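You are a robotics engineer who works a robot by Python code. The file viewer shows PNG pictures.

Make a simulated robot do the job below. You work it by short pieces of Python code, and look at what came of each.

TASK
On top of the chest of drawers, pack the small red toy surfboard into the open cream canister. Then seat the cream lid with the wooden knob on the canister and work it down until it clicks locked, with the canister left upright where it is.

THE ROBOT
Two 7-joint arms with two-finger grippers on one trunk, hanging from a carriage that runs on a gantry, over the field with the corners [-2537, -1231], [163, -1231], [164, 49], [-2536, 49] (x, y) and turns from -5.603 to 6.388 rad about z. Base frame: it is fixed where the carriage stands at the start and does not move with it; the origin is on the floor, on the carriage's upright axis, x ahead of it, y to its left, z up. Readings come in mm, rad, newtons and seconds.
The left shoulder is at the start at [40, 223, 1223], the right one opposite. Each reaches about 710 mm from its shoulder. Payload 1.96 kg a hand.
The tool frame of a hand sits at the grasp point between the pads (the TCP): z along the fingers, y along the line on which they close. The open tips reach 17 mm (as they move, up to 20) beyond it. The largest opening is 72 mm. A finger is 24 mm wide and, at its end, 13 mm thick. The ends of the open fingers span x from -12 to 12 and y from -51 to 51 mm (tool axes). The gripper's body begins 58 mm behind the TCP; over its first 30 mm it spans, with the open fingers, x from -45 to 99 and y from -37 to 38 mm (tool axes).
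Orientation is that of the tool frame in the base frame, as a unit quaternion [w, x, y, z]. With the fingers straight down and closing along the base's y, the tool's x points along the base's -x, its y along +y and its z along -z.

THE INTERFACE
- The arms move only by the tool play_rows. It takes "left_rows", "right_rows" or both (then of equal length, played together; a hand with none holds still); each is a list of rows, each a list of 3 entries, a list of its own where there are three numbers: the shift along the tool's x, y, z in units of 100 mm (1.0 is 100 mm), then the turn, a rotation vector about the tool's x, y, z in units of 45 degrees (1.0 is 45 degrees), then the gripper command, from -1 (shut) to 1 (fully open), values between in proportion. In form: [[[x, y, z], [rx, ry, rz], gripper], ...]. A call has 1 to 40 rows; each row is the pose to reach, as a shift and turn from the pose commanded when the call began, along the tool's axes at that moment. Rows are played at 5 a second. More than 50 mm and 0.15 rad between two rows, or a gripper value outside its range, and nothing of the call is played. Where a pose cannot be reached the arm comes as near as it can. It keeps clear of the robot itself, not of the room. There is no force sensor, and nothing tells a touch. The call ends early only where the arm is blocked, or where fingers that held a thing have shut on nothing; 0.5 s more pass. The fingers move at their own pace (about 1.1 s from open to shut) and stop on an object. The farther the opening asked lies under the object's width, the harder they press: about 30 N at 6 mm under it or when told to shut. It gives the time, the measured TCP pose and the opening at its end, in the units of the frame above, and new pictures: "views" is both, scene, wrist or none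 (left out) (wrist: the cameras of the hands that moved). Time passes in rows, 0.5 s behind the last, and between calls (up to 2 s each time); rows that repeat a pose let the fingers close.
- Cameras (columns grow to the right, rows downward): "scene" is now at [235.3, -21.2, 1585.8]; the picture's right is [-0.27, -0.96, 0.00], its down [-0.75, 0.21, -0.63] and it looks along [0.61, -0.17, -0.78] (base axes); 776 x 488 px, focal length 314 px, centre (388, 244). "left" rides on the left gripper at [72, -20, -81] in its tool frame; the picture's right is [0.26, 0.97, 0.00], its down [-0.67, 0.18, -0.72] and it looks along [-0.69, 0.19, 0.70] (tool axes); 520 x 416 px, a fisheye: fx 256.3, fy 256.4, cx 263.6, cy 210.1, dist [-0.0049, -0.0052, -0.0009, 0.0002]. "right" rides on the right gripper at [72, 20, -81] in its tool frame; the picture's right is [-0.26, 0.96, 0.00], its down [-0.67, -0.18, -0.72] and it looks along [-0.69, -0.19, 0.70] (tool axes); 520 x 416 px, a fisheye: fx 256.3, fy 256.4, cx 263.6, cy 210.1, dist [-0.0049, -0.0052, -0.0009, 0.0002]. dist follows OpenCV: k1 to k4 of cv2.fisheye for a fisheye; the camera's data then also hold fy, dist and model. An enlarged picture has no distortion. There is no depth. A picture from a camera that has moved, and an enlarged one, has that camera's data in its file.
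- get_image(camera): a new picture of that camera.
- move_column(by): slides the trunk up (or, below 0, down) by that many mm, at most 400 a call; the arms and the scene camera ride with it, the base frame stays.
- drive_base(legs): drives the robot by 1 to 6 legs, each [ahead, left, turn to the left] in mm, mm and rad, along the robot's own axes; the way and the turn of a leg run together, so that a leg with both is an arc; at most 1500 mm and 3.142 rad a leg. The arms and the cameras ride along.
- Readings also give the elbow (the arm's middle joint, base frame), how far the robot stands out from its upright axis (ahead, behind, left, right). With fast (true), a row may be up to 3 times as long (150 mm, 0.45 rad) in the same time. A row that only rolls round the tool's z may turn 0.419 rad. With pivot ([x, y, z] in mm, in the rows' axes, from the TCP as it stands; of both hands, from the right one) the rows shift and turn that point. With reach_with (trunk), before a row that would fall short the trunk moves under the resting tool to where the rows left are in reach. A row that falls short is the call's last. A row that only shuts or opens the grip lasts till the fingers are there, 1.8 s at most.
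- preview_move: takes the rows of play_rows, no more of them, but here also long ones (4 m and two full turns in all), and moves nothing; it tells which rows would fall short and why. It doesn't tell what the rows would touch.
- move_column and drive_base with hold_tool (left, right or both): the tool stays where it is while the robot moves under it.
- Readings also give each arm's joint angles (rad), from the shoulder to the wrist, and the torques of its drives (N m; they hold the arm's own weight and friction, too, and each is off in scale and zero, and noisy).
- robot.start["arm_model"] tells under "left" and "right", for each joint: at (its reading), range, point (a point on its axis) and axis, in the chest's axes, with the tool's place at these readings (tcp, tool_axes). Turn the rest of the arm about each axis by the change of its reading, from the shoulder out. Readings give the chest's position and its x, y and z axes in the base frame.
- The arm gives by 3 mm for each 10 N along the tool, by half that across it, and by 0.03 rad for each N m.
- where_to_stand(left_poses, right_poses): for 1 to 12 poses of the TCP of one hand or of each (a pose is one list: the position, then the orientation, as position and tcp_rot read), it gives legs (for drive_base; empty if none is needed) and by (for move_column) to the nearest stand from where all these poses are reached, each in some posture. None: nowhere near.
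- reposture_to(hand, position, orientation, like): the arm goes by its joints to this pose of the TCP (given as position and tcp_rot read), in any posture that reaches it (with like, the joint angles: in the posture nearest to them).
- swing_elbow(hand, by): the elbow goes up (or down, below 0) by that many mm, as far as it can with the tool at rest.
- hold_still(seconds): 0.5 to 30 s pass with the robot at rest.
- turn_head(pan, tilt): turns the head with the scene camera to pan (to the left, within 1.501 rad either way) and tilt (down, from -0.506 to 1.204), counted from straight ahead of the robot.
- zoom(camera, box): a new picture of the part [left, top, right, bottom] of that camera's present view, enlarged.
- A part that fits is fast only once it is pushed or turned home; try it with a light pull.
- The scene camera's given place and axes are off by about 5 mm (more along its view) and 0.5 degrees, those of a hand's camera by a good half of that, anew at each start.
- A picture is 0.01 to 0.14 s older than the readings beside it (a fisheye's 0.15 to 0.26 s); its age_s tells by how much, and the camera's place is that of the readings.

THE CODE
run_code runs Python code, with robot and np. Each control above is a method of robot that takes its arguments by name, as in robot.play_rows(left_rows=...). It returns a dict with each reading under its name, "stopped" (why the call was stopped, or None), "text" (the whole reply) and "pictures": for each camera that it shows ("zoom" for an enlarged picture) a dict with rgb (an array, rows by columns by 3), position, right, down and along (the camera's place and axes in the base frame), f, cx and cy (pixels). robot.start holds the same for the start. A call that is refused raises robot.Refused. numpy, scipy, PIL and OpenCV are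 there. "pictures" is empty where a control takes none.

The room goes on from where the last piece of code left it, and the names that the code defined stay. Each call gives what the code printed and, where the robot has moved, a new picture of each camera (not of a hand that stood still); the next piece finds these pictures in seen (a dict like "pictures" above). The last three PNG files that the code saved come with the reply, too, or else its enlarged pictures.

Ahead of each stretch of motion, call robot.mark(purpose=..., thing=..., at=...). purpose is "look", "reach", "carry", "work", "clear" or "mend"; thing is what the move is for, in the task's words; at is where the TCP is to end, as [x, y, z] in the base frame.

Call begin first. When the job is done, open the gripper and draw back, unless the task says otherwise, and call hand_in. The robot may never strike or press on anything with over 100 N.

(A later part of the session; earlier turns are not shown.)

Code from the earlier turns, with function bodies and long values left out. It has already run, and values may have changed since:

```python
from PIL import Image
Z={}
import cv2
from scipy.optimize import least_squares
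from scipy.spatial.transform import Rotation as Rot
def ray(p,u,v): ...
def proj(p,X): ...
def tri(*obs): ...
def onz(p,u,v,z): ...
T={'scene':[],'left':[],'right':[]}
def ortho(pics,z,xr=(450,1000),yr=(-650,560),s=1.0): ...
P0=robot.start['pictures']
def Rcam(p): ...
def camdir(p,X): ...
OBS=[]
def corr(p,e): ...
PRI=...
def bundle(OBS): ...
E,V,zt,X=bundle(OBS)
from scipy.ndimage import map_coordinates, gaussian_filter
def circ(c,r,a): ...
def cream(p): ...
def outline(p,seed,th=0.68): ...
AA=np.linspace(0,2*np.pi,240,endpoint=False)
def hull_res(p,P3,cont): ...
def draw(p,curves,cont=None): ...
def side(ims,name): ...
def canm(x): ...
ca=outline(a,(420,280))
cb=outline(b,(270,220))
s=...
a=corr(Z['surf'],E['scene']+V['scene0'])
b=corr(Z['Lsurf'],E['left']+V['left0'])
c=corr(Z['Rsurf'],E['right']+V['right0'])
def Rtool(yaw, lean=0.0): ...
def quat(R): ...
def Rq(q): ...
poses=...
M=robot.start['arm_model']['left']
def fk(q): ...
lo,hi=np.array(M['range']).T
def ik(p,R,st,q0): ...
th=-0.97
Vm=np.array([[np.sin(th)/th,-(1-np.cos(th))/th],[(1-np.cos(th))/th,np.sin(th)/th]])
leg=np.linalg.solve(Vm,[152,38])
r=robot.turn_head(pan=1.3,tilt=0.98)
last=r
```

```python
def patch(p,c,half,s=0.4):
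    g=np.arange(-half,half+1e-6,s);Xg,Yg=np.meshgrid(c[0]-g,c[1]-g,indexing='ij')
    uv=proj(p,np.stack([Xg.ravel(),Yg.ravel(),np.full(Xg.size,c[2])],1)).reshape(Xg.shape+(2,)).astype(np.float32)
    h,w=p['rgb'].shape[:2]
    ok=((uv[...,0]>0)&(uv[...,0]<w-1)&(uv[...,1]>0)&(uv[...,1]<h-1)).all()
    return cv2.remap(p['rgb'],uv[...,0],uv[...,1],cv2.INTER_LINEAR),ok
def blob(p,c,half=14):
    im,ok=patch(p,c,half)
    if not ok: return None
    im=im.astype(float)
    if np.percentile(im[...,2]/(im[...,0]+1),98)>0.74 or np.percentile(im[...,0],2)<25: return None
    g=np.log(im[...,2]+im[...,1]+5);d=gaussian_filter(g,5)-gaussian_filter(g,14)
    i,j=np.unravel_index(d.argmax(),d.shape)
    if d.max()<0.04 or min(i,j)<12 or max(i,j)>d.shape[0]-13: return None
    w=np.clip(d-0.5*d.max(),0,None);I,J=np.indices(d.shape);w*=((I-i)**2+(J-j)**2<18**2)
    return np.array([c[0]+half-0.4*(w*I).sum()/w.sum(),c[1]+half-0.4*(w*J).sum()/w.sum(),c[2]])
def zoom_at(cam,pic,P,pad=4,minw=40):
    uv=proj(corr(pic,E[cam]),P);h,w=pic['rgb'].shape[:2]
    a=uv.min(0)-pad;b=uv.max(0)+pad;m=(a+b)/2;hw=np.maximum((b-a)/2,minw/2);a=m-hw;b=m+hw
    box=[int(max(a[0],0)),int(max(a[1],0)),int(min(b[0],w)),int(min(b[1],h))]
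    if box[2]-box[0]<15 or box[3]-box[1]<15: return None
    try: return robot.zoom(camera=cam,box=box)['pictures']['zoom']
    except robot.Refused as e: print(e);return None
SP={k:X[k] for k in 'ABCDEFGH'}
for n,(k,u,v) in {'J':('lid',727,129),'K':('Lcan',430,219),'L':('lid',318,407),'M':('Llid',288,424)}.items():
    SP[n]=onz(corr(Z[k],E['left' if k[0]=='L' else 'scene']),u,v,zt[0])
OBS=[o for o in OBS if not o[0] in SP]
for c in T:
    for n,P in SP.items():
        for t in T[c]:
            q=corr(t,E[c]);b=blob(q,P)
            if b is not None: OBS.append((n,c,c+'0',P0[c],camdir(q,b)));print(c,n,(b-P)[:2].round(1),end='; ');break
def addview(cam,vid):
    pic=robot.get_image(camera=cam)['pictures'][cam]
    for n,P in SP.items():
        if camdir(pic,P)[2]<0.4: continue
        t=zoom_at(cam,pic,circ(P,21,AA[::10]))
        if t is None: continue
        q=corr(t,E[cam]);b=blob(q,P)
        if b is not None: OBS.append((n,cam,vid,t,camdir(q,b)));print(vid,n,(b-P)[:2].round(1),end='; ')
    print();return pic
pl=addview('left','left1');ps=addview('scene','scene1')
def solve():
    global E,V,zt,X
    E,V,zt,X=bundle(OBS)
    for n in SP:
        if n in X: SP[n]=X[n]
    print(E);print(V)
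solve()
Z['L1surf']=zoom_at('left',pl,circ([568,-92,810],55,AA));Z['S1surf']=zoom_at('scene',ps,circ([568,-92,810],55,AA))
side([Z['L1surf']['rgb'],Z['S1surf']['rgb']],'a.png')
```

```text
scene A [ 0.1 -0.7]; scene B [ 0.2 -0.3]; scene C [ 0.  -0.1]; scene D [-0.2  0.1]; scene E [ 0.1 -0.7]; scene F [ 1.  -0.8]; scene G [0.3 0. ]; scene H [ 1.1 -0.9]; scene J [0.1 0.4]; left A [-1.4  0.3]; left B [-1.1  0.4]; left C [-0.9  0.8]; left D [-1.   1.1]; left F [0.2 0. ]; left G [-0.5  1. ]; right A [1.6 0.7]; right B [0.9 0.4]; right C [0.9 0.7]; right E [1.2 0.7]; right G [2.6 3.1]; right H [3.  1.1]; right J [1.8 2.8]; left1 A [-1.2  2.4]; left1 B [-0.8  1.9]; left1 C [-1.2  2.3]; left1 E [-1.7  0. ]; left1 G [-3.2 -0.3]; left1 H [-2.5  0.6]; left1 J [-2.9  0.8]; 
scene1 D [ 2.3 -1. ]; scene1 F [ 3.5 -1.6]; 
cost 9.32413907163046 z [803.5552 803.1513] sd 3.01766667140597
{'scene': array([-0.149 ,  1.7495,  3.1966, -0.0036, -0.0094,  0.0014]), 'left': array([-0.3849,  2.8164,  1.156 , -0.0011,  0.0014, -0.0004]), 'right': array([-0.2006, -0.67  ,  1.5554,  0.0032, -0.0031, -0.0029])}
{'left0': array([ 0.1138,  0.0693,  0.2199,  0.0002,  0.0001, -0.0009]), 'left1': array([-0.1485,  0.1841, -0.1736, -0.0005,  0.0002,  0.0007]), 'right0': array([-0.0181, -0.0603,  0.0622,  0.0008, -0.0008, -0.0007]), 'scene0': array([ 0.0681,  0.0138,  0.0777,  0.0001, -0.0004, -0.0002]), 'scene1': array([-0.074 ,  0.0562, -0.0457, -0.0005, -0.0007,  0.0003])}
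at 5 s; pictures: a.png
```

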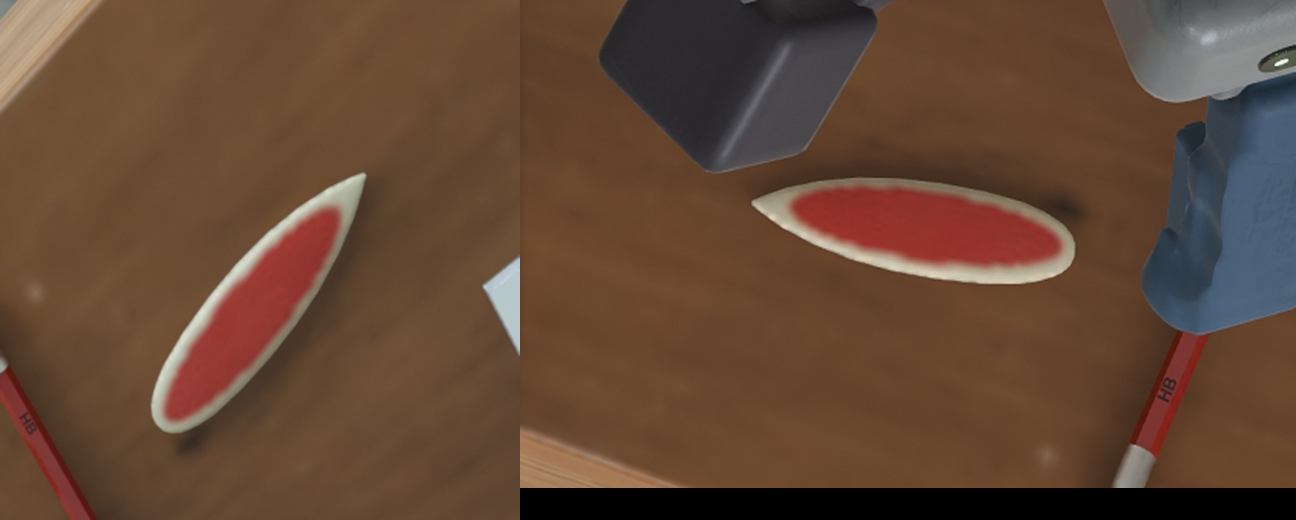

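```python
Z['f72a']=robot.zoom(camera='left',box=[105,115,225,235])['pictures']['zoom']
Z['f72b']=robot.zoom(camera='left',box=[290,155,410,275])['pictures']['zoom']
Z['fS']=robot.zoom(camera='scene',box=[425,300,505,360])['pictures']['zoom']
r1=last
def tool2base(r,P): return np.array(r['left_position'])+np.atleast_2d(P)@Rq(r['left_tcp_rot']).T
def padlines(r,zt_=17):
    w=r['left_gripper_width']/2;out=[]
    for s in(-1,1):
        for x in(-12,12): out.append(tool2base(r,[[x,s*w,z] for z in np.arange(-20,zt_+.1,1)]))
        out.append(tool2base(r,[[x,s*w,zt_] for x in np.arange(-12,12.1,1)]))
        out.append(tool2base(r,[[x,s*w,0] for x in np.arange(-12,12.1,2)]))
    return out
side([draw(corr(Z[k],E['left']),padlines(r1)) for k in['f72a','f72b']],'a.png')
side([draw(Z[k],padlines(r1)) for k in['f72a','f72b']],'b.png')
side([draw(corr(Z['fS'],E['scene']),padlines(r1))],'c.png')
a=corr(Z['S1surf'],E['scene']+V['scene1']);b=corr(Z['L1surf'],E['left']+V['left1']);c=corr(Z['Rsurf'],E['right']+V['right0']);d=corr(Z['Lsurf'],E['left']+V['left0'])
print(tri((a,752-520,203),(b,365,174),(c,293,260),(d,399,287)),tri((a,1075-520,252),(b,162,430),(c,109,329),(d,226,271)))
```

```text
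(array([563.6, -48.9, 806.6]), [0.4, 0.3, 0.6, 0.6]) (array([ 579.5, -133.7,  806.1]), [0.4, 1.4, 1.2, 2.2])
at 5 s; pictures: a.png, b.png, c.png
```

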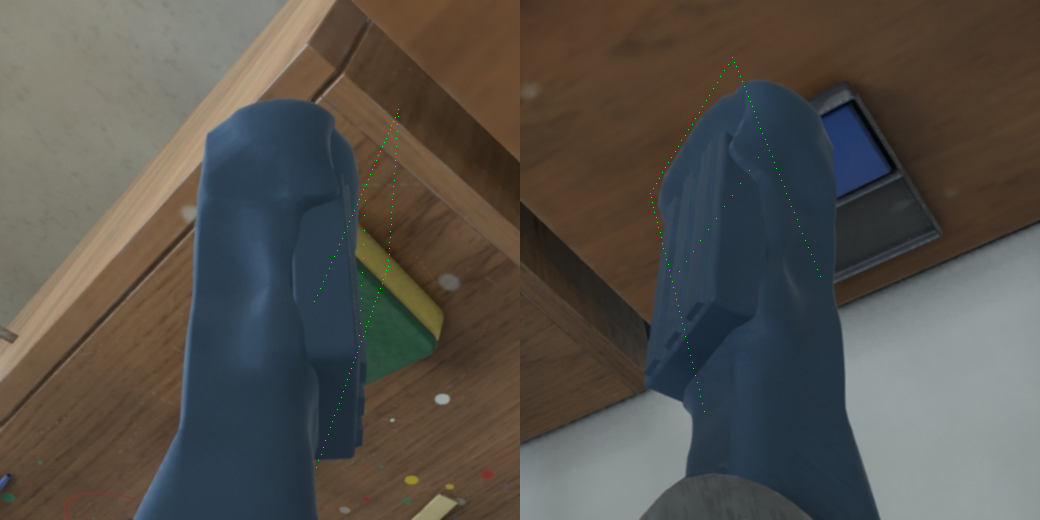

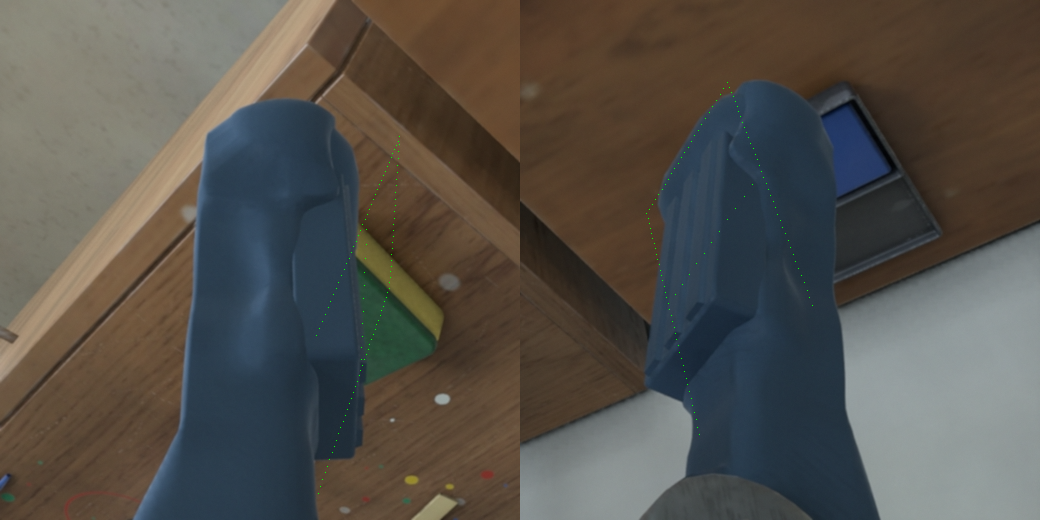

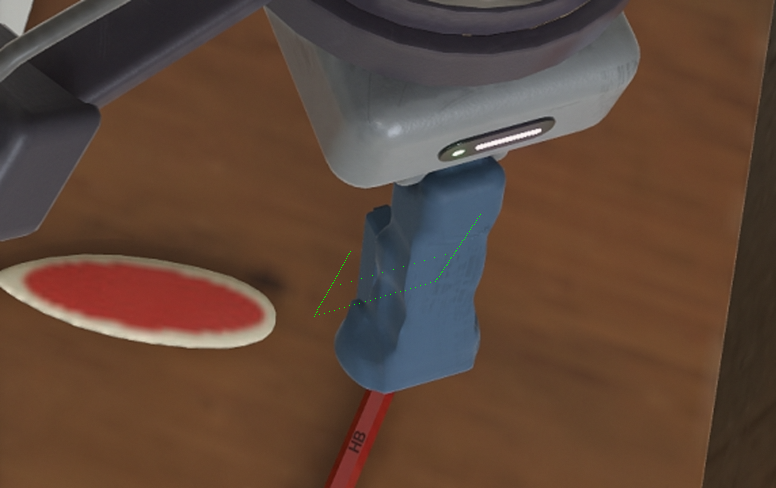

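```python
from scipy.interpolate import PchipInterpolator
pc=np.array(last['left_position'],float);Rc=Rq(last['left_tcp_rot']);gc=1.0
def G(w): return float(np.clip(w/72*2-1,-1,1))
def mkrows(way,R=None,g=None,n=None,v=32,span=(0,1),gspan=(0,0.7)):
    R=Rc if R is None else R;g=gc if g is None else g
    W=np.vstack([pc,way]).astype(float);d=np.r_[0,np.cumsum(np.linalg.norm(np.diff(W,axis=0),axis=1)+1e-6)]
    f=PchipInterpolator(d/d[-1],W)
    rv=Rot.from_matrix(Rc.T@R).as_rotvec()
    if n is None: n=int(max(2,np.ceil(1.5*d[-1]/v),np.ceil(1.5*np.linalg.norm(rv)/0.13/(span[1]-span[0]))))
    rows=[]
    for i in range(1,n+1):
        t=i/n;s=t*t*(3-2*t);sr=np.clip((s-span[0])/(span[1]-span[0]),0,1);sg=np.clip((t-gspan[0])/(gspan[1]-gspan[0]),0,1)
        rows.append([[float(a) for a in Rc.T@(f(s)-pc)/100],[float(a) for a in rv*sr/(np.pi/4)],float(gc+(g-gc)*sg)])
    return rows,W[-1],R,g
def report(r):
    Rm=Rq(r['left_tcp_rot'])
    print('t',r['t'],'stopped',r['stopped'],'pos',r['left_position'],'cmd',pc.round(1),'err',(np.array(r['left_position'])-pc).round(1),'rot err',Rot.from_matrix(Rm@Rc.T).as_rotvec().round(4),'w',r['left_gripper_width'])
    print('  q',r['left_joint angles'],'tau',r['left_joint torques'],'chest',r['chest position'])
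def go(way,R=None,g=None,**k):
    global pc,Rc,gc,last
    rows,p,R,g=mkrows(way,R,g,**k)
    r=robot.play_rows(left_rows=rows);pc,Rc,gc,last=p,R,g,r;report(r)
    if r['stopped'] or 'short' in r['text']: print(r['text'])
    return r
def pv(way,R=None,g=None,**k):
    t=robot.preview_move(left_rows=mkrows(way,R,g,**k)[0])['text'];print(t);return t
t=pv([[571.8,-92.5,880]],Rtool(-79.4),G(46))
```

```text
every row is in reach
at 5 s; pictures: scene
```

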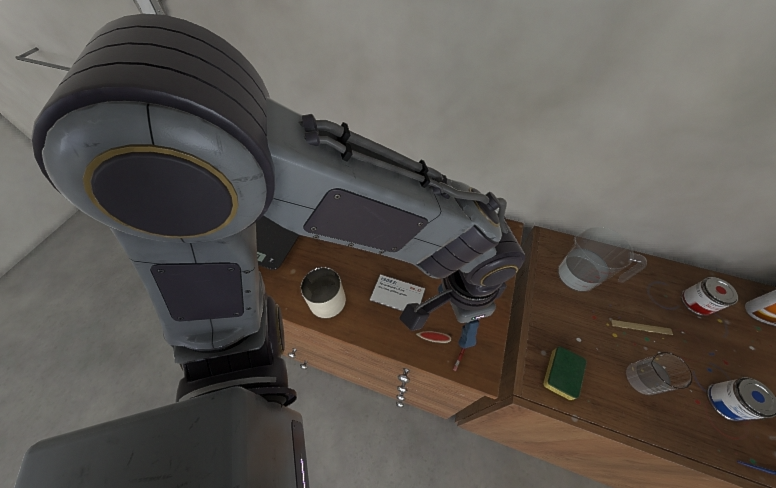

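```python
robot.mark(purpose='reach',thing='small red toy surfboard',at=[571.8,-92.5,865])
r=go([[571.8,-92.5,865]],Rtool(-79.4),G(46))
pl=addview('left','left2');ps=addview('scene','scene2')
Z['L2surf']=zoom_at('left',pl,circ([571,-92,806],55,AA));Z['S2surf']=zoom_at('scene',ps,circ([568,-92,820],70,AA))
side([Z['L2surf']['rgb'],Z['S2surf']['rgb']],'a.png')
```

```text
t 8.0 stopped None pos [572.0, -93.7, 865.7] cmd [571.8 -92.5 865. ] err [ 0.2 -1.2  0.7] rot err [ 0.0026  0.0031 -0.0009] w 45.7
  q [2.004, 0.094, -0.113, 1.878, -0.065, -0.129, -0.546] tau [11.96, -1.07, -0.55, -1.27, 0.09, 0.1, 0.03] chest [152.9, 36.0, 1222.3]
left2 B [-2.7  3.2]; left2 C [-3.4  3. ]; 
scene2 A [ 0.9 -0.8]; scene2 D [ 0.8 -0.5]; scene2 G [ 1.1 -0.6]; scene2 M [ 3.8 -0.1];
at 8 s; pictures: scene, left, a.png
```

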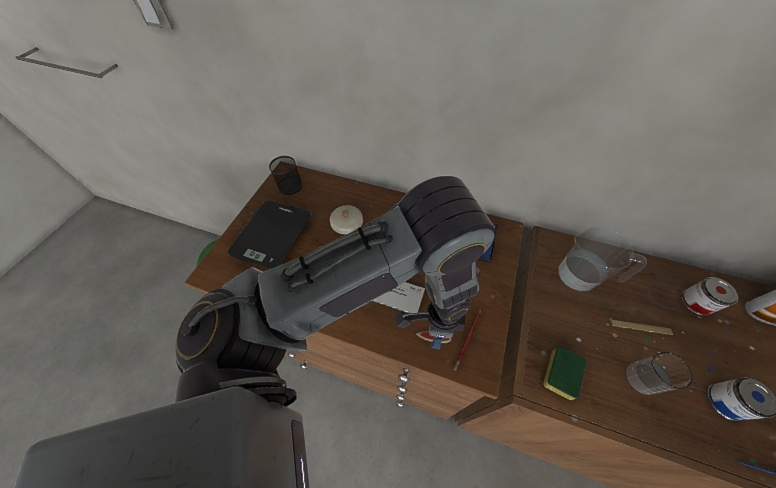

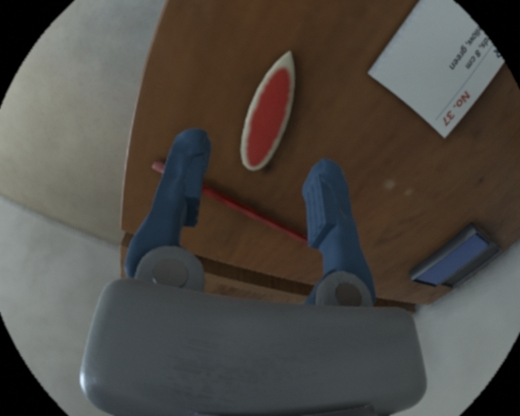

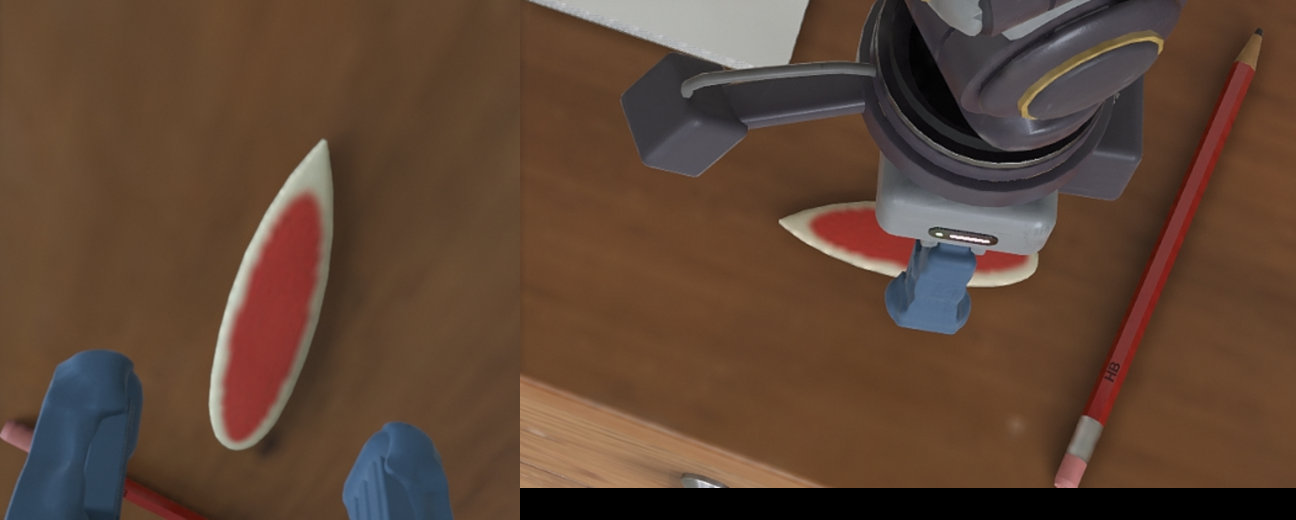

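```python
def add(n,cam,vid,p,u,v):
    o,d=ray(p,u,v);OBS.append((n,cam,vid,p,camdir(p,o+d*100)))
OBS=[o for o in OBS if o[0] not in('_tip','M')]
for k,cam,vid,t_,n_ in [('surf','scene','scene0',(266,302),(487,165)),('Rsurf','right','right0',(293,260),None),('Lsurf','left','left0',(399,287),None),('S1surf','scene','scene1',(232,203),(550,208)),('L1surf','left','left1',(365,174),(189,445)),('S2surf','scene','scene2',(259,221),None),('L2surf','left','left2',(324.5,139),(266,450))]:
    add('_tip',cam,vid,Z[k],*t_)
    if n_: add('N',cam,vid,Z[k],*n_)
solve();print(X['_tip'],X['N'])
b=corr(Z['L2surf'],E['left']+V['left2'])
im,_=patch(b,[571,-92,X['_tip'][2]],55,0.2)
a=corr(Z['S1surf'],E['scene']+V['scene1']);im2,_=patch(a,[571,-92,X['_tip'][2]],55,0.2)
side([im,im2],'a.png')
Z['f46a']=robot.zoom(camera='left',box=[125,115,245,235])['pictures']['zoom']
Z['f46b']=robot.zoom(camera='left',box=[270,145,390,265])['pictures']['zoom']
r2=last
side([draw(corr(Z[k],E['left']),padlines(r2,19.5)) for k in['f46a','f46b']],'b.png')
```

```text
cost 12.97879019950049 z [800.2143 799.4017] sd 2.299788259822521
{'scene': array([-0.4328,  0.3274,  2.2318, -0.0033, -0.0105,  0.0016]), 'left': array([ 1.1917,  3.6171,  2.0082, -0.0009,  0.0025, -0.0001]), 'right': array([-0.9906, -1.026 ,  2.922 ,  0.002 , -0.003 , -0.0028])}
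{'left0': array([ 0.2127,  0.0125,  0.2206,  0.0003,  0.0005, -0.0008]), 'left1': array([-0.0301, -0.0328, -0.0975,  0.0003, -0.0003,  0.0007]), 'left2': array([-0.0753,  0.3459, -0.0428, -0.0008,  0.0004,  0.0001]), 'right0': array([-0.0892, -0.0923,  0.1169,  0.0005, -0.0008, -0.0007]), 'scene0': array([ 0.051 ,  0.0176, -0.0131, -0.0003, -0.0006, -0.0002]), 'scene1': array([-0.0404,  0.0005,  0.0156,  0.    , -0.0002,  0.0004]), 'scene2': array([-0.0278, -0.0049,  0.0198, -0.0001, -0.0003, -0.    ])}
[566.3374 -47.7232 803.0812] [ 593.6614 -129.1755  800.2171]
at 8 s; pictures: a.png, b.png
```

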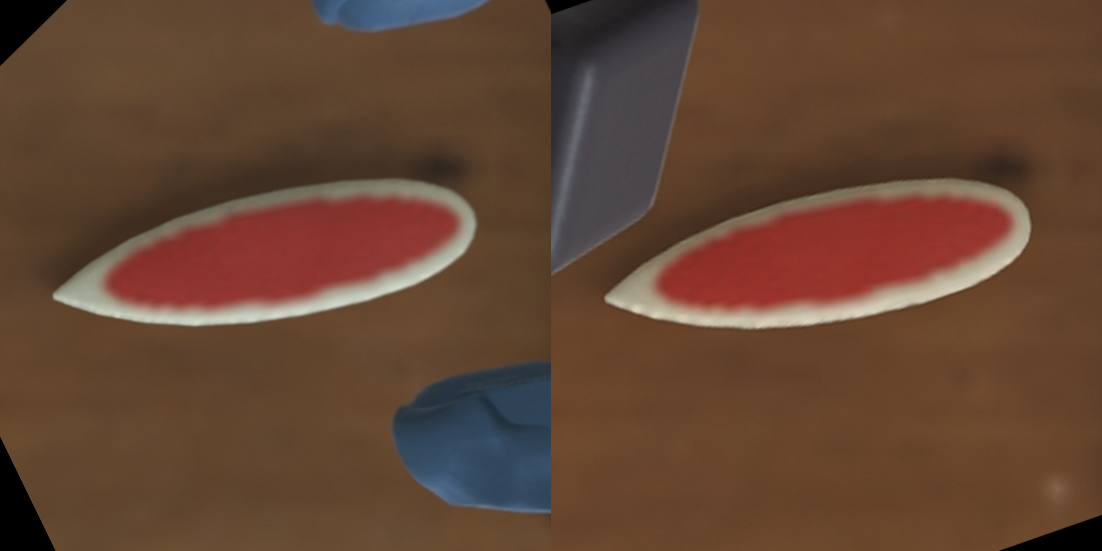

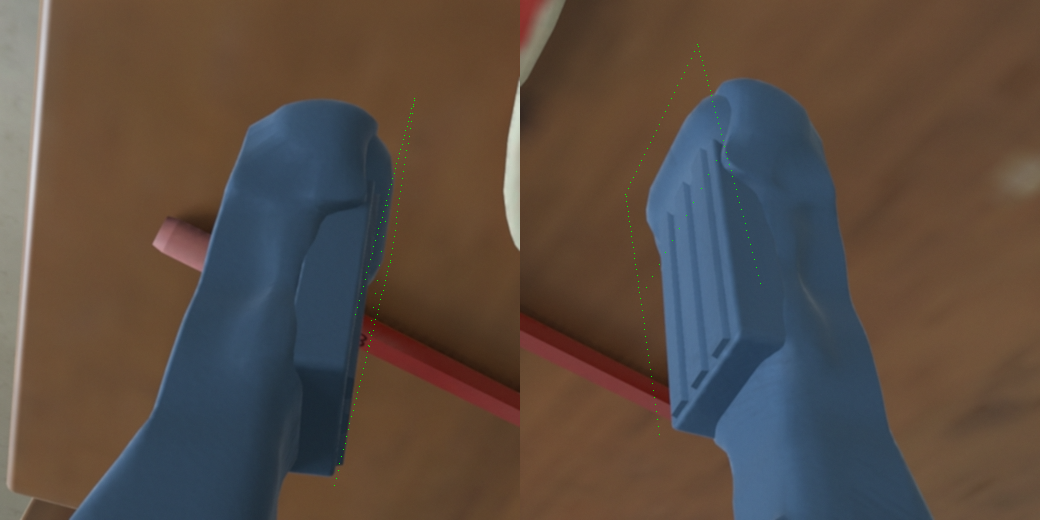

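```python
def base2tool(r,P): return (np.atleast_2d(P)-np.array(r['left_position']))@Rq(r['left_tcp_rot'])
a=corr(Z['S2surf'],E['scene']+V['scene2']);e2=E['left']+V['left2']
P,res=tri((a,897-520,324),(corr(Z['f46a'],e2),250,126));print(P,res,base2tool(r2,P))
for uv in [(957,333),(885,300),(971,308)]: print(base2tool(r2,onz(a,uv[0]-520,uv[1],P[2])))
# symmetric pad corners in tool frame
def tray(k,r,e,u,v):
    o,d=ray(corr(Z[k],e),u,v);return base2tool(r,o)[0],d@Rq(r['left_tcp_rot'])
for ka,kb,r_,A,B,C in [('f46a','f46b',r2,(333,474),(220,335),(152,428)),('f72a','f72b',r1,(353,458),(192,305),(127,388))]:
    o,da=tray(ka,r_,E['left'],*A);o,db=tray(kb,r_,E['left'],*B);o,dc=tray(kb,r_,E['left'],*C)
    print('cam',o)
    for z in(-22,-20,-18,-16):
        print(z,[(o+d*(z-o[2])/d[2])[:2].round(1) for d in(da,db,dc)])
```

```text
[531.4 -92.8 854.5] [0.5, 0.5] [[  8.2839 -39.7201  11.3271]]
[[ -9.5652 -40.0947  11.2732]]
[[ 12.9108 -33.4635  11.3254]]
[[-13.3212 -31.8962  11.2407]]
cam [ 66.8962 -16.9881 -82.2079]
-22 [array([ -7.8, -22.9]), array([ 7. , 22.9]), array([-8.1, 22.4])]
-20 [array([-10.2, -23.1]), array([ 5. , 24.2]), array([-10.6,  23.7])]
-18 [array([-12.7, -23.3]), array([ 3. , 25.5]), array([-13.1,  25. ])]
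-16 [array([-15.2, -23.5]), array([ 1. , 26.9]), array([-15.6,  26.4])]
cam [ 66.3517 -17.4776 -81.0164]
-22 [array([ -7.4, -29.6]), array([ 6.7, 28.1]), array([-7.8, 28. ])]
-20 [array([ -9.9, -30. ]), array([ 4.6, 29.7]), array([-10.3,  29.5])]
-18 [array([-12.4, -30.4]), array([ 2.6, 31.2]), array([-12.8,  31.1])]
-16 [array([-14.9, -30.8]), array([ 0.6, 32.8]), array([-15.3,  32.6])]
at 8 s; pictures: none, as the robot has not moved
```

```python
robot.mark(purpose='reach',thing='small red toy surfboard',at=[574.5,-90,821])
r=go([[574.3,-89.4,820.3]],Rtool(-79.6),G(40),n=6)
pl=addview('left','left3');ps=robot.get_image(camera='scene')['pictures']['scene']
Z['L3surf']=robot.zoom(camera='left',box=[150,60,370,280])['pictures']['zoom'];Z['S3surf']=zoom_at('scene',ps,circ([568,-92,820],70,AA))
side([Z['L3surf']['rgb'],Z['S3surf']['rgb']],'a.png')
print(proj(corr(Z['L3surf'],E['left']),[X['_tip'],X['N']]))
```

```text
t 9.6 stopped None pos [574.9, -90.4, 819.9] cmd [574.3 -89.4 820.3] err [ 0.6 -1.  -0.4] rot err [0.0026 0.0031 0.0011] w 41.9
  q [1.833, 0.112, -0.103, 1.752, -0.072, -0.084, -0.55] tau [11.84, -0.01, -0.72, -1.19, -0.05, 0.09, -0.01] chest [152.9, 36.1, 1222.3]
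left3 B [-1.   3.9]; left3 C [-1.4  4. ]; 
[[314.7075  93.1671]
 [261.6052 388.2264]]
at 10 s; pictures: scene, left, a.png
```

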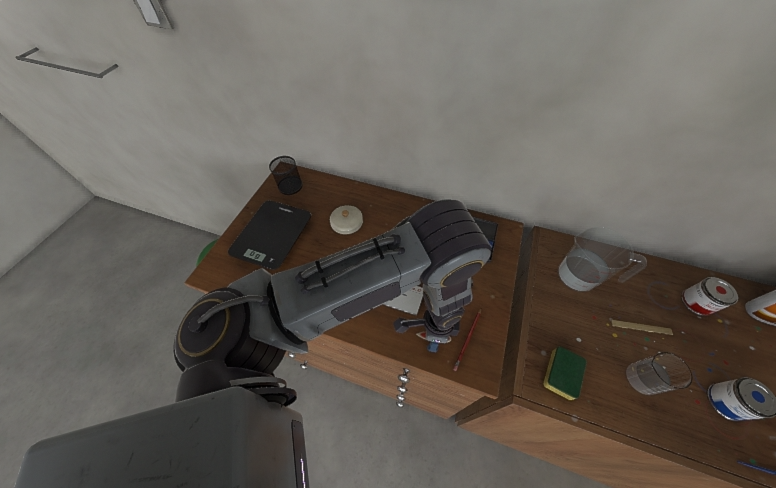

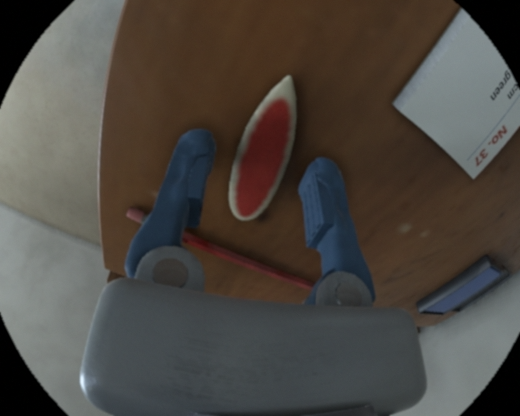

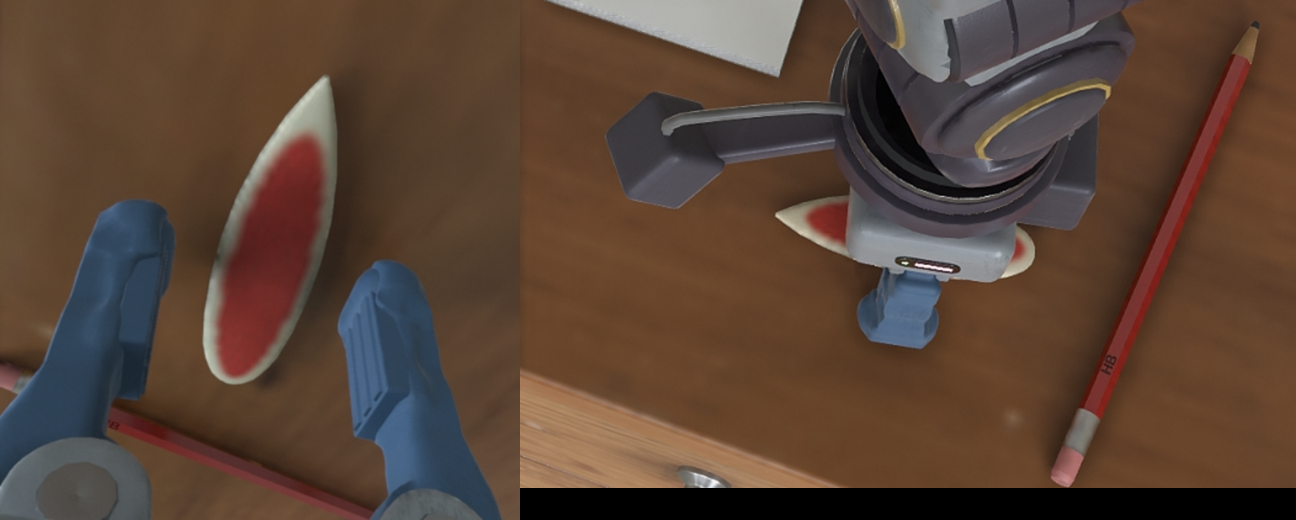

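```python
r3=last
add('_tip','left','left3',Z['L3surf'],327,74.5);add('N','left','left3',Z['L3surf'],267,380)
solve();print(X['_tip'],X['N'])
for k,v,r_ in[('L2surf','left2',r2),('L3surf','left3',r3)]:
    print(base2tool(r_,Z[k]['position']),Rq(r_['left_tcp_rot']).T@Rcam(Z[k]))
b=corr(Z['L3surf'],E['left']+V['left3'])
im,_=patch(b,[571,-92,X['_tip'][2]],55,0.2)
a=corr(Z['L2surf'],E['left']+V['left2']);im2,_=patch(a,[571,-92,X['_tip'][2]],55,0.2)
side([im,im2],'a.png')
for z in(14,16,18,20):
    out=[]
    for uv in[(327,74.5),(231,384)]:
        o,d=tray('L3surf',r3,E['left'],*uv);out.append(o+d*(z-o[2])/d[2])
    print(z,np.round(out,1).tolist(),np.linalg.norm(out[0]-out[1]))
```

```text
cost 18.884369024820995 z [798.7245 797.7303] sd 2.11489061884119
{'scene': array([-0.642 , -0.1668,  2.2101, -0.0026, -0.0108,  0.0016]), 'left': array([ 1.9444,  4.2386,  3.1227, -0.0004,  0.0031,  0.0001]), 'right': array([-0.9559, -0.8699,  3.9364,  0.0017, -0.003 , -0.0027])}
{'left0': array([ 0.2749,  0.0295,  0.1323, -0.0002,  0.0004, -0.0009]), 'left1': array([ 0.1279, -0.1263, -0.1363,  0.0007,  0.0001,  0.0008]), 'left2': array([ 0.4486, -0.3883, -0.3379,  0.0008,  0.0015, -0.0001]), 'left3': array([-0.6765,  0.8666,  0.4668, -0.0014, -0.0012,  0.0002]), 'right0': array([-0.086 , -0.0783,  0.1575,  0.0004, -0.0007, -0.0007]), 'scene0': array([-0.0019,  0.0482, -0.0409, -0.0006, -0.001 , -0.    ]), 'scene1': array([-0.0175, -0.023 ,  0.0216,  0.0002,  0.    ,  0.0003]), 'scene2': array([-0.0062, -0.0318,  0.0414,  0.0001, -0.0002, -0.0001])}
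[568.0328 -47.0114 801.495 ] [ 595.3522 -128.7724  798.7279]
[[ 70.41   -19.1821 -81.035 ]] [[ 0.2628 -0.6756 -0.6888]
 [ 0.9648  0.1851  0.1866]
 [ 0.0014 -0.7137  0.7005]]
[[ 73.9754 -18.9315 -81.1249]] [[ 0.2628 -0.6733 -0.6911]
 [ 0.9649  0.1839  0.1877]
 [ 0.0007 -0.7161  0.698 ]]
14 [[46.8, 1.0, 14.0], [-36.5, 1.9, 14.0]] 83.38423779206468
16 [[46.4, 1.4, 16.0], [-38.8, 2.2, 16.0]] 85.12178464237802
18 [[45.9, 1.7, 18.0], [-41.0, 2.6, 18.0]] 86.85933149269133
20 [[45.4, 2.1, 20.0], [-43.2, 2.9, 20.0]] 88.59687834300466
at 10 s; pictures: a.png
```

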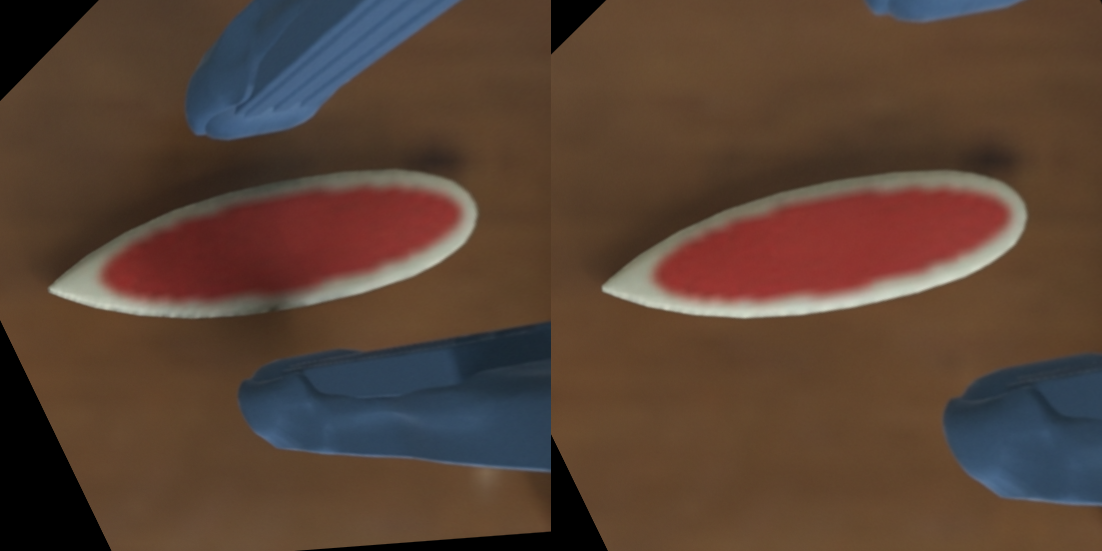

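```python
RM=Rcam({'right':np.array([0.2628,0.9649,0.001]),'down':np.array([-0.6745,0.1845,-0.7149]),'along':np.array([-0.690,0.1871,0.6993])})
def ontool(p,r):
    q=dict(p);R=Rq(r['left_tcp_rot']);q['position']=np.array(r['left_position'])+R@np.array([72,-20,-81.]);q['right'],q['down'],q['along']=(R@RM).T;return q
RD={'left0':robot.start,'left1':r1,'left2':r2,'left3':r3}
OBS=[(n,c,v,ontool(p,RD[v]) if c=='left' else p,d) for n,c,v,p,d in OBS]
PRI['left']=np.array([3,3,3.5,.005,.005,.005])
solve();print(X['_tip'],X['N']);print('cam in tool',np.array([72,-20,-81.])+RM@E['left'][:3])
def tray(k,r,e,u,v):
    o,d=ray(corr(ontool(Z[k],r),e),u,v);return base2tool(r,o)[0],d@Rq(r['left_tcp_rot'])
for z in(14,16,18,20):
    out=[]
    for uv in[(327,74.5),(231,384)]:
        o,d=tray('L3surf',r3,E['left'],*uv);out.append(o+d*(z-o[2])/d[2])
    print(z,np.round(out,1).tolist(),np.linalg.norm(out[0]-out[1]))
for ka,kb,r_,A,B,C in [('f46a','f46b',r2,(333,474),(220,335),(152,428)),('f72a','f72b',r1,(353,458),(192,305),(127,388))]:
    o,da=tray(ka,r_,E['left'],*A);o,db=tray(kb,r_,E['left'],*B);o,dc=tray(kb,r_,E['left'],*C)
    for z in(-24,-22,-20):
        print(z,[(o+d*(z-o[2])/d[2])[:2].round(1) for d in(da,db,dc)])
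```

```text
cost 15.704708450247022 z [800.0486 799.4626] sd 2.394424765741344
{'scene': array([-0.3483, -0.596 ,  0.677 , -0.0019, -0.0104,  0.0015]), 'left': array([ 2.5165,  5.5169,  3.4193, -0.0013,  0.0039,  0.0008]), 'right': array([-1.4527, -0.1311,  2.94  ,  0.0008, -0.0033, -0.0027])}
{'left0': array([ 0.383 , -0.0709,  0.2979,  0.0003,  0.0022, -0.0002]), 'left1': array([-0.4026, -0.1175,  0.1595,  0.0005, -0.0028,  0.0001]), 'left2': array([ 0.1408,  0.1283, -0.0191, -0.0003,  0.0007,  0.    ]), 'left3': array([-0.0205,  0.2809, -0.3377, -0.0007,  0.0006,  0.0002]), 'right0': array([-0.1307, -0.0118,  0.1176,  0.0002, -0.0008, -0.0007]), 'scene0': array([ 0.0022,  0.011 , -0.0393, -0.0003, -0.0011,  0.0001]), 'scene1': array([-0.0124, -0.0115,  0.0134,  0.0001,  0.    ,  0.0003]), 'scene2': array([-0.0037, -0.0233,  0.0327,  0.    , -0.0001, -0.0002])}
[568.2518 -47.6895 802.8427] [ 595.5838 -129.3737  800.0505]
cam in tool [ 66.5811 -15.9144 -82.5503]
14 [[43.9, 0.9, 14.0], [-39.9, 1.8, 14.0]] 83.77988488128196
16 [[43.4, 1.3, 16.0], [-42.1, 2.1, 16.0]] 85.5153508588004
18 [[43.0, 1.6, 18.0], [-44.3, 2.5, 18.0]] 87.25081683631882
20 [[42.5, 2.0, 20.0], [-46.5, 2.9, 20.0]] 88.98628281383725
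-24 [array([ -6.2, -21.5]), array([ 8. , 23.1]), array([-6.7, 22.7])]
-22 [array([ -8.7, -21.7]), array([ 6. , 24.5]), array([-9.2, 24. ])]
-20 [array([-11.2, -21.9]), array([ 4. , 25.8]), array([-11.7,  25.4])]
-24 [array([ -6.8, -27.7]), array([ 7.2, 29.7]), array([-7.2, 29.5])]
-22 [array([ -9.3, -28.1]), array([ 5.1, 31.2]), array([-9.8, 31.1])]
-20 [array([-11.8, -28.5]), array([ 3.1, 32.8]), array([-12.3,  32.6])]
at 10 s; pictures: none, as the robot has not moved
```

```python
def grip(g):
    global gc,last
    r=robot.play_rows(left_rows=[[[0,0,0],[0,0,0],float(g)]]);gc=g;last=r;report(r);return r
robot.mark(purpose='reach',thing='small red toy surfboard',at=[574.5,-90,820])
r=grip(G(12))
Z['L4surf']=robot.zoom(camera='left',box=[150,60,370,280])['pictures']['zoom'];r4=last
t=pv([[574,-85,880],[574,-20,945],[574,120,960],[574,198,945]],Rtool(-50))
```

```text
t 10.5 stopped None pos [575.9, -90.1, 823.3] cmd [574.3 -89.4 820.3] err [ 1.6 -0.7  3. ] rot err [0.0026 0.0031 0.0011] w 12.4
  q [1.838, 0.112, -0.105, 1.756, -0.072, -0.084, -0.55] tau [11.17, -0.52, -0.63, -0.87, 0.02, 0.1, 0.03] chest [153.1, 36.0, 1222.4]
every row is in reach
at 11 s; pictures: scene, left, 110_zoom.png
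```

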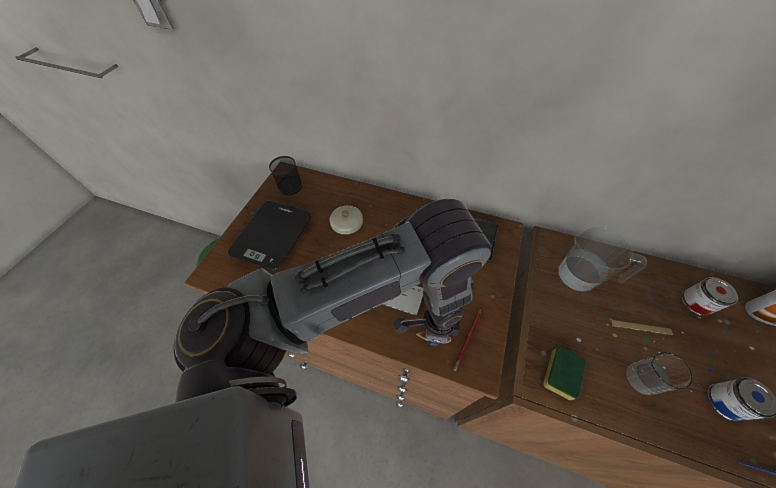

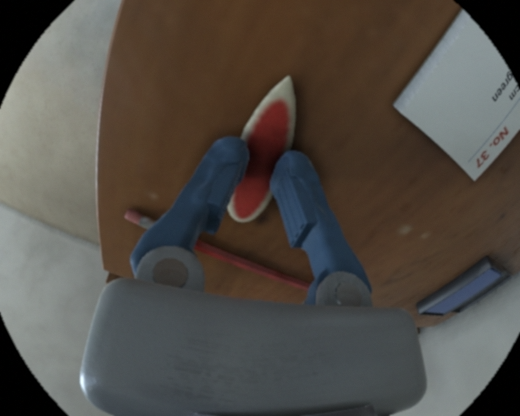

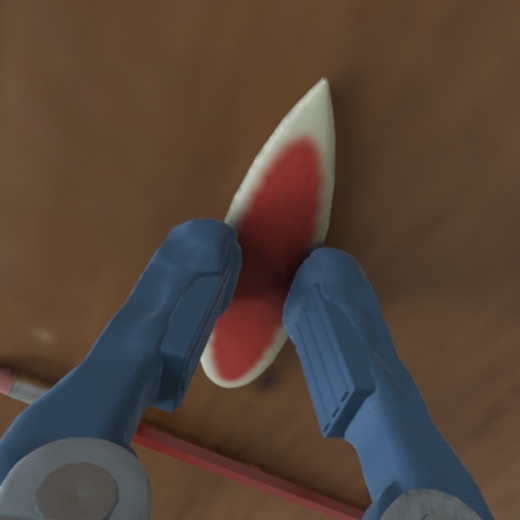

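```python
print(fk(np.array(r3['left_joint angles']))[0],fk(np.array(r4['left_joint angles']))[0],fk(np.array(r2['left_joint angles']))[0])
def onx(k,r,u,v,x):
    o,d=tray(k,r,E['left'],u,v);return (o+d*(x-o[0])/d[0]).round(1)
def tz(k,r,u,v,z):
    o,d=tray(k,r,E['left'],u,v);return (o+d*(z-o[2])/d[2]).round(1)
print('inner 72',tz('f72a',r1,356,175,10),tz('f72b',r1,160,145,10))
print('inner 46',tz('f46a',r2,390,190,12),tz('f46b',r2,150,155,12))
print('outer corner72',onx('f72a',r1,208,132,9),'46',onx('f46a',r2,250,126,9))
print('tip 72',onx('f72a',r1,295,99,12),onx('f72b',r1,245,81,12))
print('tip 46',onx('f46a',r2,335,100,12),onx('f46b',r2,232,79,12))
print('tip 12',onx('L4surf',r4,208,219,12),onx('L4surf',r4,334,249,12))
Z['f12']=robot.zoom(camera='left',box=[205,115,325,235])['pictures']['zoom']
Z['S4surf']=zoom_at('scene',ps,circ([568,-92,820],70,AA))
side([Z['L3surf']['rgb'],Z['L4surf']['rgb'],np.clip(128+2*(Z['L4surf']['rgb'].astype(int)-Z['L3surf']['rgb']),0,255).astype(np.uint8)],'a.png')
side([Z['S3surf']['rgb'],Z['S4surf']['rgb']],'b.png')
side([Z['f12']['rgb']],'c.png')
r=robot.get_image(camera='left');print(r['text'])
```

```text
[ 343.4904  274.8971 -402.4001] [ 343.6255  275.6007 -401.045 ] [ 345.5198  270.3687 -356.629 ]
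inner 72 [  4.5 -35.6  10. ] [ 0.5 36.8 10. ]
inner 46 [  3.1 -22.3  12. ] [ 0.1 24.5 12. ]
outer corner72 [  9.  -50.4   5.1] 46 [  9.  -37.6   9.2]
tip 72 [ 12.  -42.8  11.1] [12.  42.7 10.7]
tip 46 [ 12.  -29.6  13.5] [12.  29.9 13.3]
tip 12 [ 12.  -14.2  12.1] [12.  14.1 12.3]
taken
at 11 s; pictures: a.png, b.png, c.png
```

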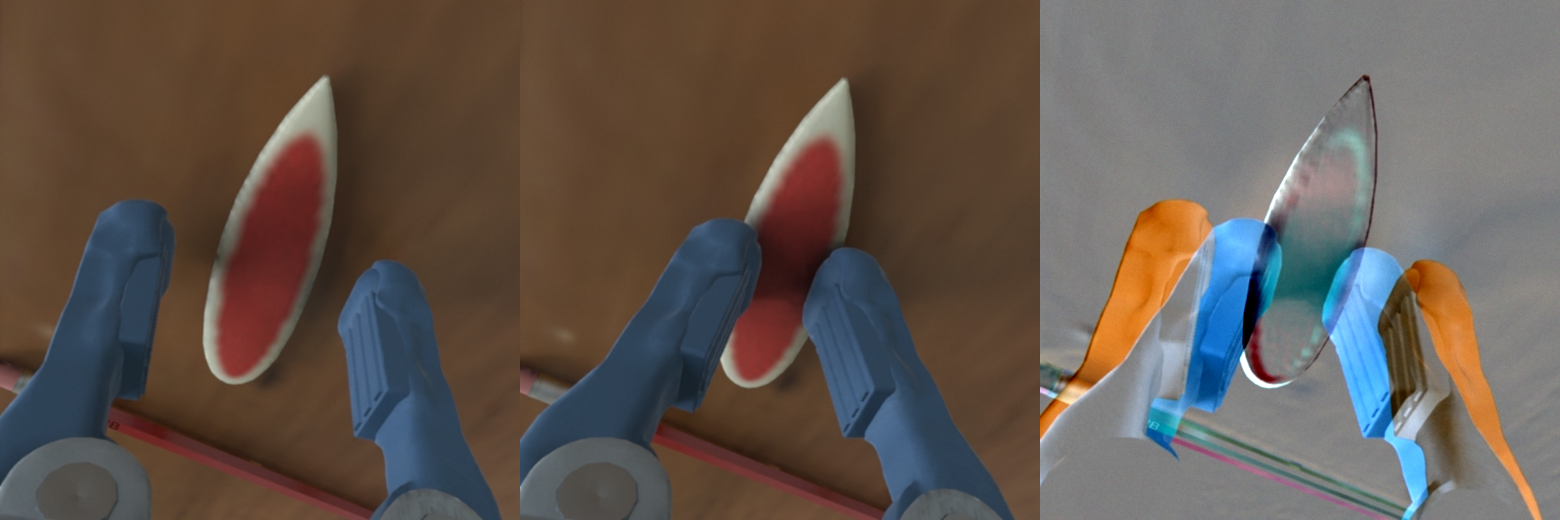

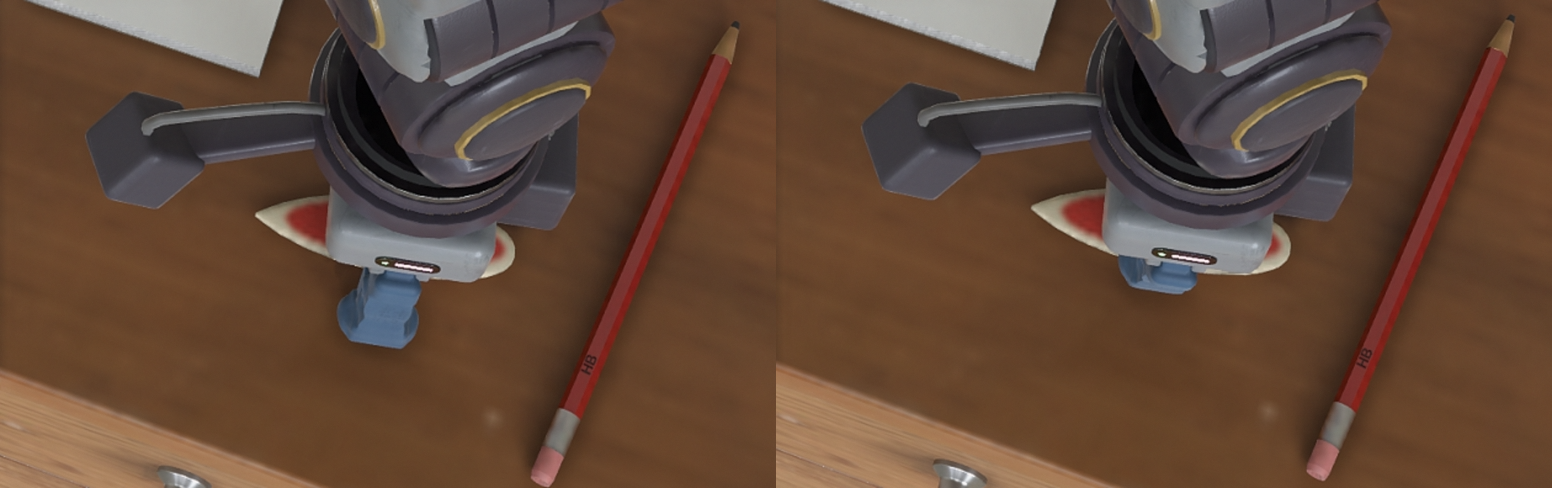

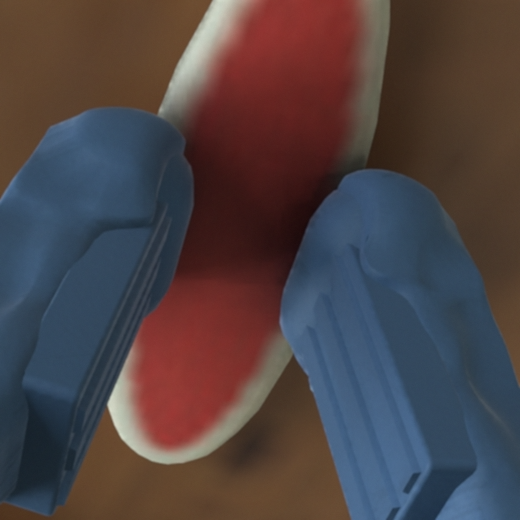

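```python
robot.mark(purpose='mend',thing='small red toy surfboard',at=[575.3,-90,816.5])
tgt=np.array([574.8,-89.6,815.8]);d=Rc.T@(tgt-pc)/100
rows=[[[0,0,0],[0,0,0],G(36)]]+[[[float(a) for a in d*s],[0,0,0],G(36)] for s in(0.5,1)]
r=robot.play_rows(left_rows=rows);pc=tgt;gc=G(36);last=r5=r;report(r)
print(fk(np.array(r5['left_joint angles']))[0])
Z['L5surf']=robot.zoom(camera='left',box=[150,60,370,280])['pictures']['zoom']
```

```text
t 12.0 stopped None pos [575.7, -90.5, 820.3] cmd [574.8 -89.6 815.8] err [ 0.9 -0.9  4.5] rot err [0.0013 0.0015 0.0011] w 36.0
  q [1.831, 0.112, -0.105, 1.749, -0.072, -0.082, -0.55] tau [9.47, -0.17, -1.47, -1.88, 0.53, 0.56, 0.03] chest [152.9, 36.1, 1222.6]
[ 344.2285  276.039  -402.8279]
at 12 s; pictures: scene, left, 117_zoom.png
```

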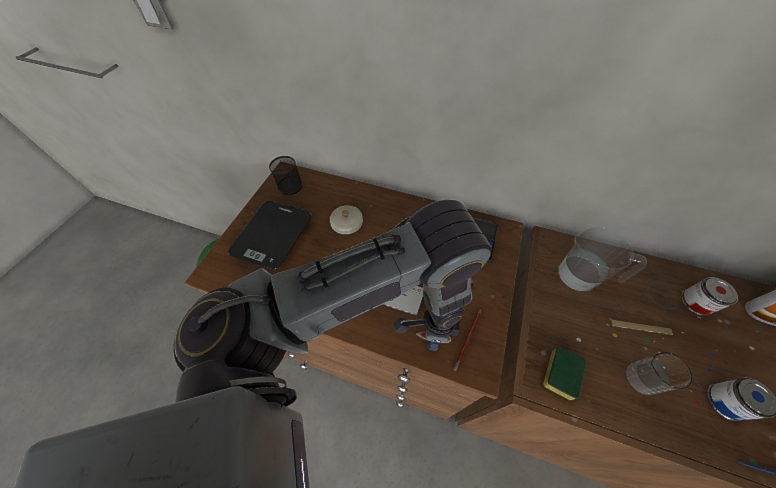

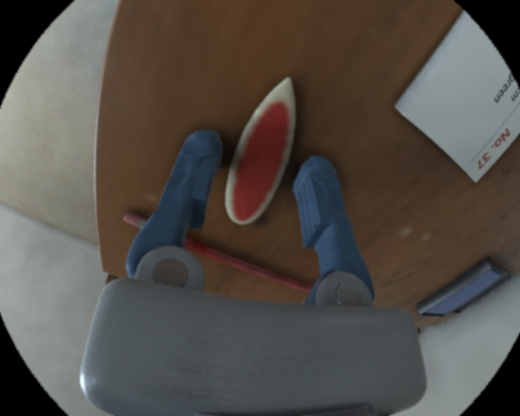

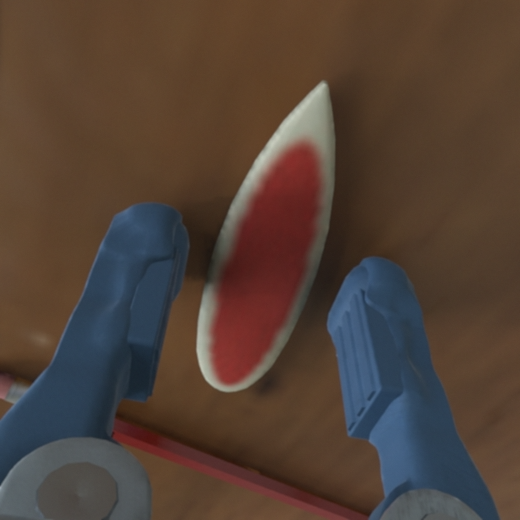

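```python
Z['f36b']=robot.zoom(camera='left',box=[280,145,360,225])['pictures']['zoom']
Z['f36a']=robot.zoom(camera='left',box=[160,118,240,198])['pictures']['zoom']
def planeview(k,r,axis,val,a_rng,b_rng,s=0.1):
    A,B=np.meshgrid(np.arange(*a_rng,s),np.arange(*b_rng,s))
    P={'x':np.stack([np.full(A.size,val),A.ravel(),B.ravel()],1),'z':np.stack([A.ravel(),B.ravel(),np.full(A.size,val)],1)}[axis]
    uv=proj(corr(ontool(Z[k],r),E['left']),tool2base(r,P)).reshape(A.shape+(2,)).astype(np.float32)
    im=cv2.remap(Z[k]['rgb'],uv[...,0],uv[...,1],cv2.INTER_CUBIC);im=np.clip(im*1.6,0,255).astype(np.uint8)
    for a in range(int(np.ceil(a_rng[0]/5)*5),int(a_rng[1]),5):
        u=int((a-a_rng[0])/s);im[::4,u]=255;cv2.putText(im,str(a),(u+2,12),0,0.4,(255,255,0))
    for b in range(int(np.ceil(b_rng[0]/5)*5),int(b_rng[1]),5):
        v=int((b-b_rng[0])/s);im[v,::4]=255;cv2.putText(im,str(b),(2,v-2),0,0.4,(255,255,0))
    return im
side([planeview('f72b',r1,'x',0,(25,55),(-10,30)),planeview('f46b',r2,'x',0,(12,42),(-10,30)),planeview('f36b',r5,'x',0,(8,38),(-10,30)),planeview('f12',r4,'x',0,(-10,25),(-10,30))],'a.png')
side([np.clip(Z[k]['rgb']*1.8,0,255).astype(np.uint8) for k in('f36a','f36b')],'b.png')
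im=robot.start['pictures']['scene']['rgb']
side([cv2.resize(np.clip(im[440:488,175:240]*2.0,0,255).astype(np.uint8),None,fx=9,fy=9,interpolation=cv2.INTER_CUBIC),cv2.resize(np.clip(im[268:316,555:640]*2.0,0,255).astype(np.uint8),None,fx=9,fy=9,interpolation=cv2.INTER_CUBIC)],'c.png')
```

```text
at 12 s; pictures: a.png, b.png, c.png
```

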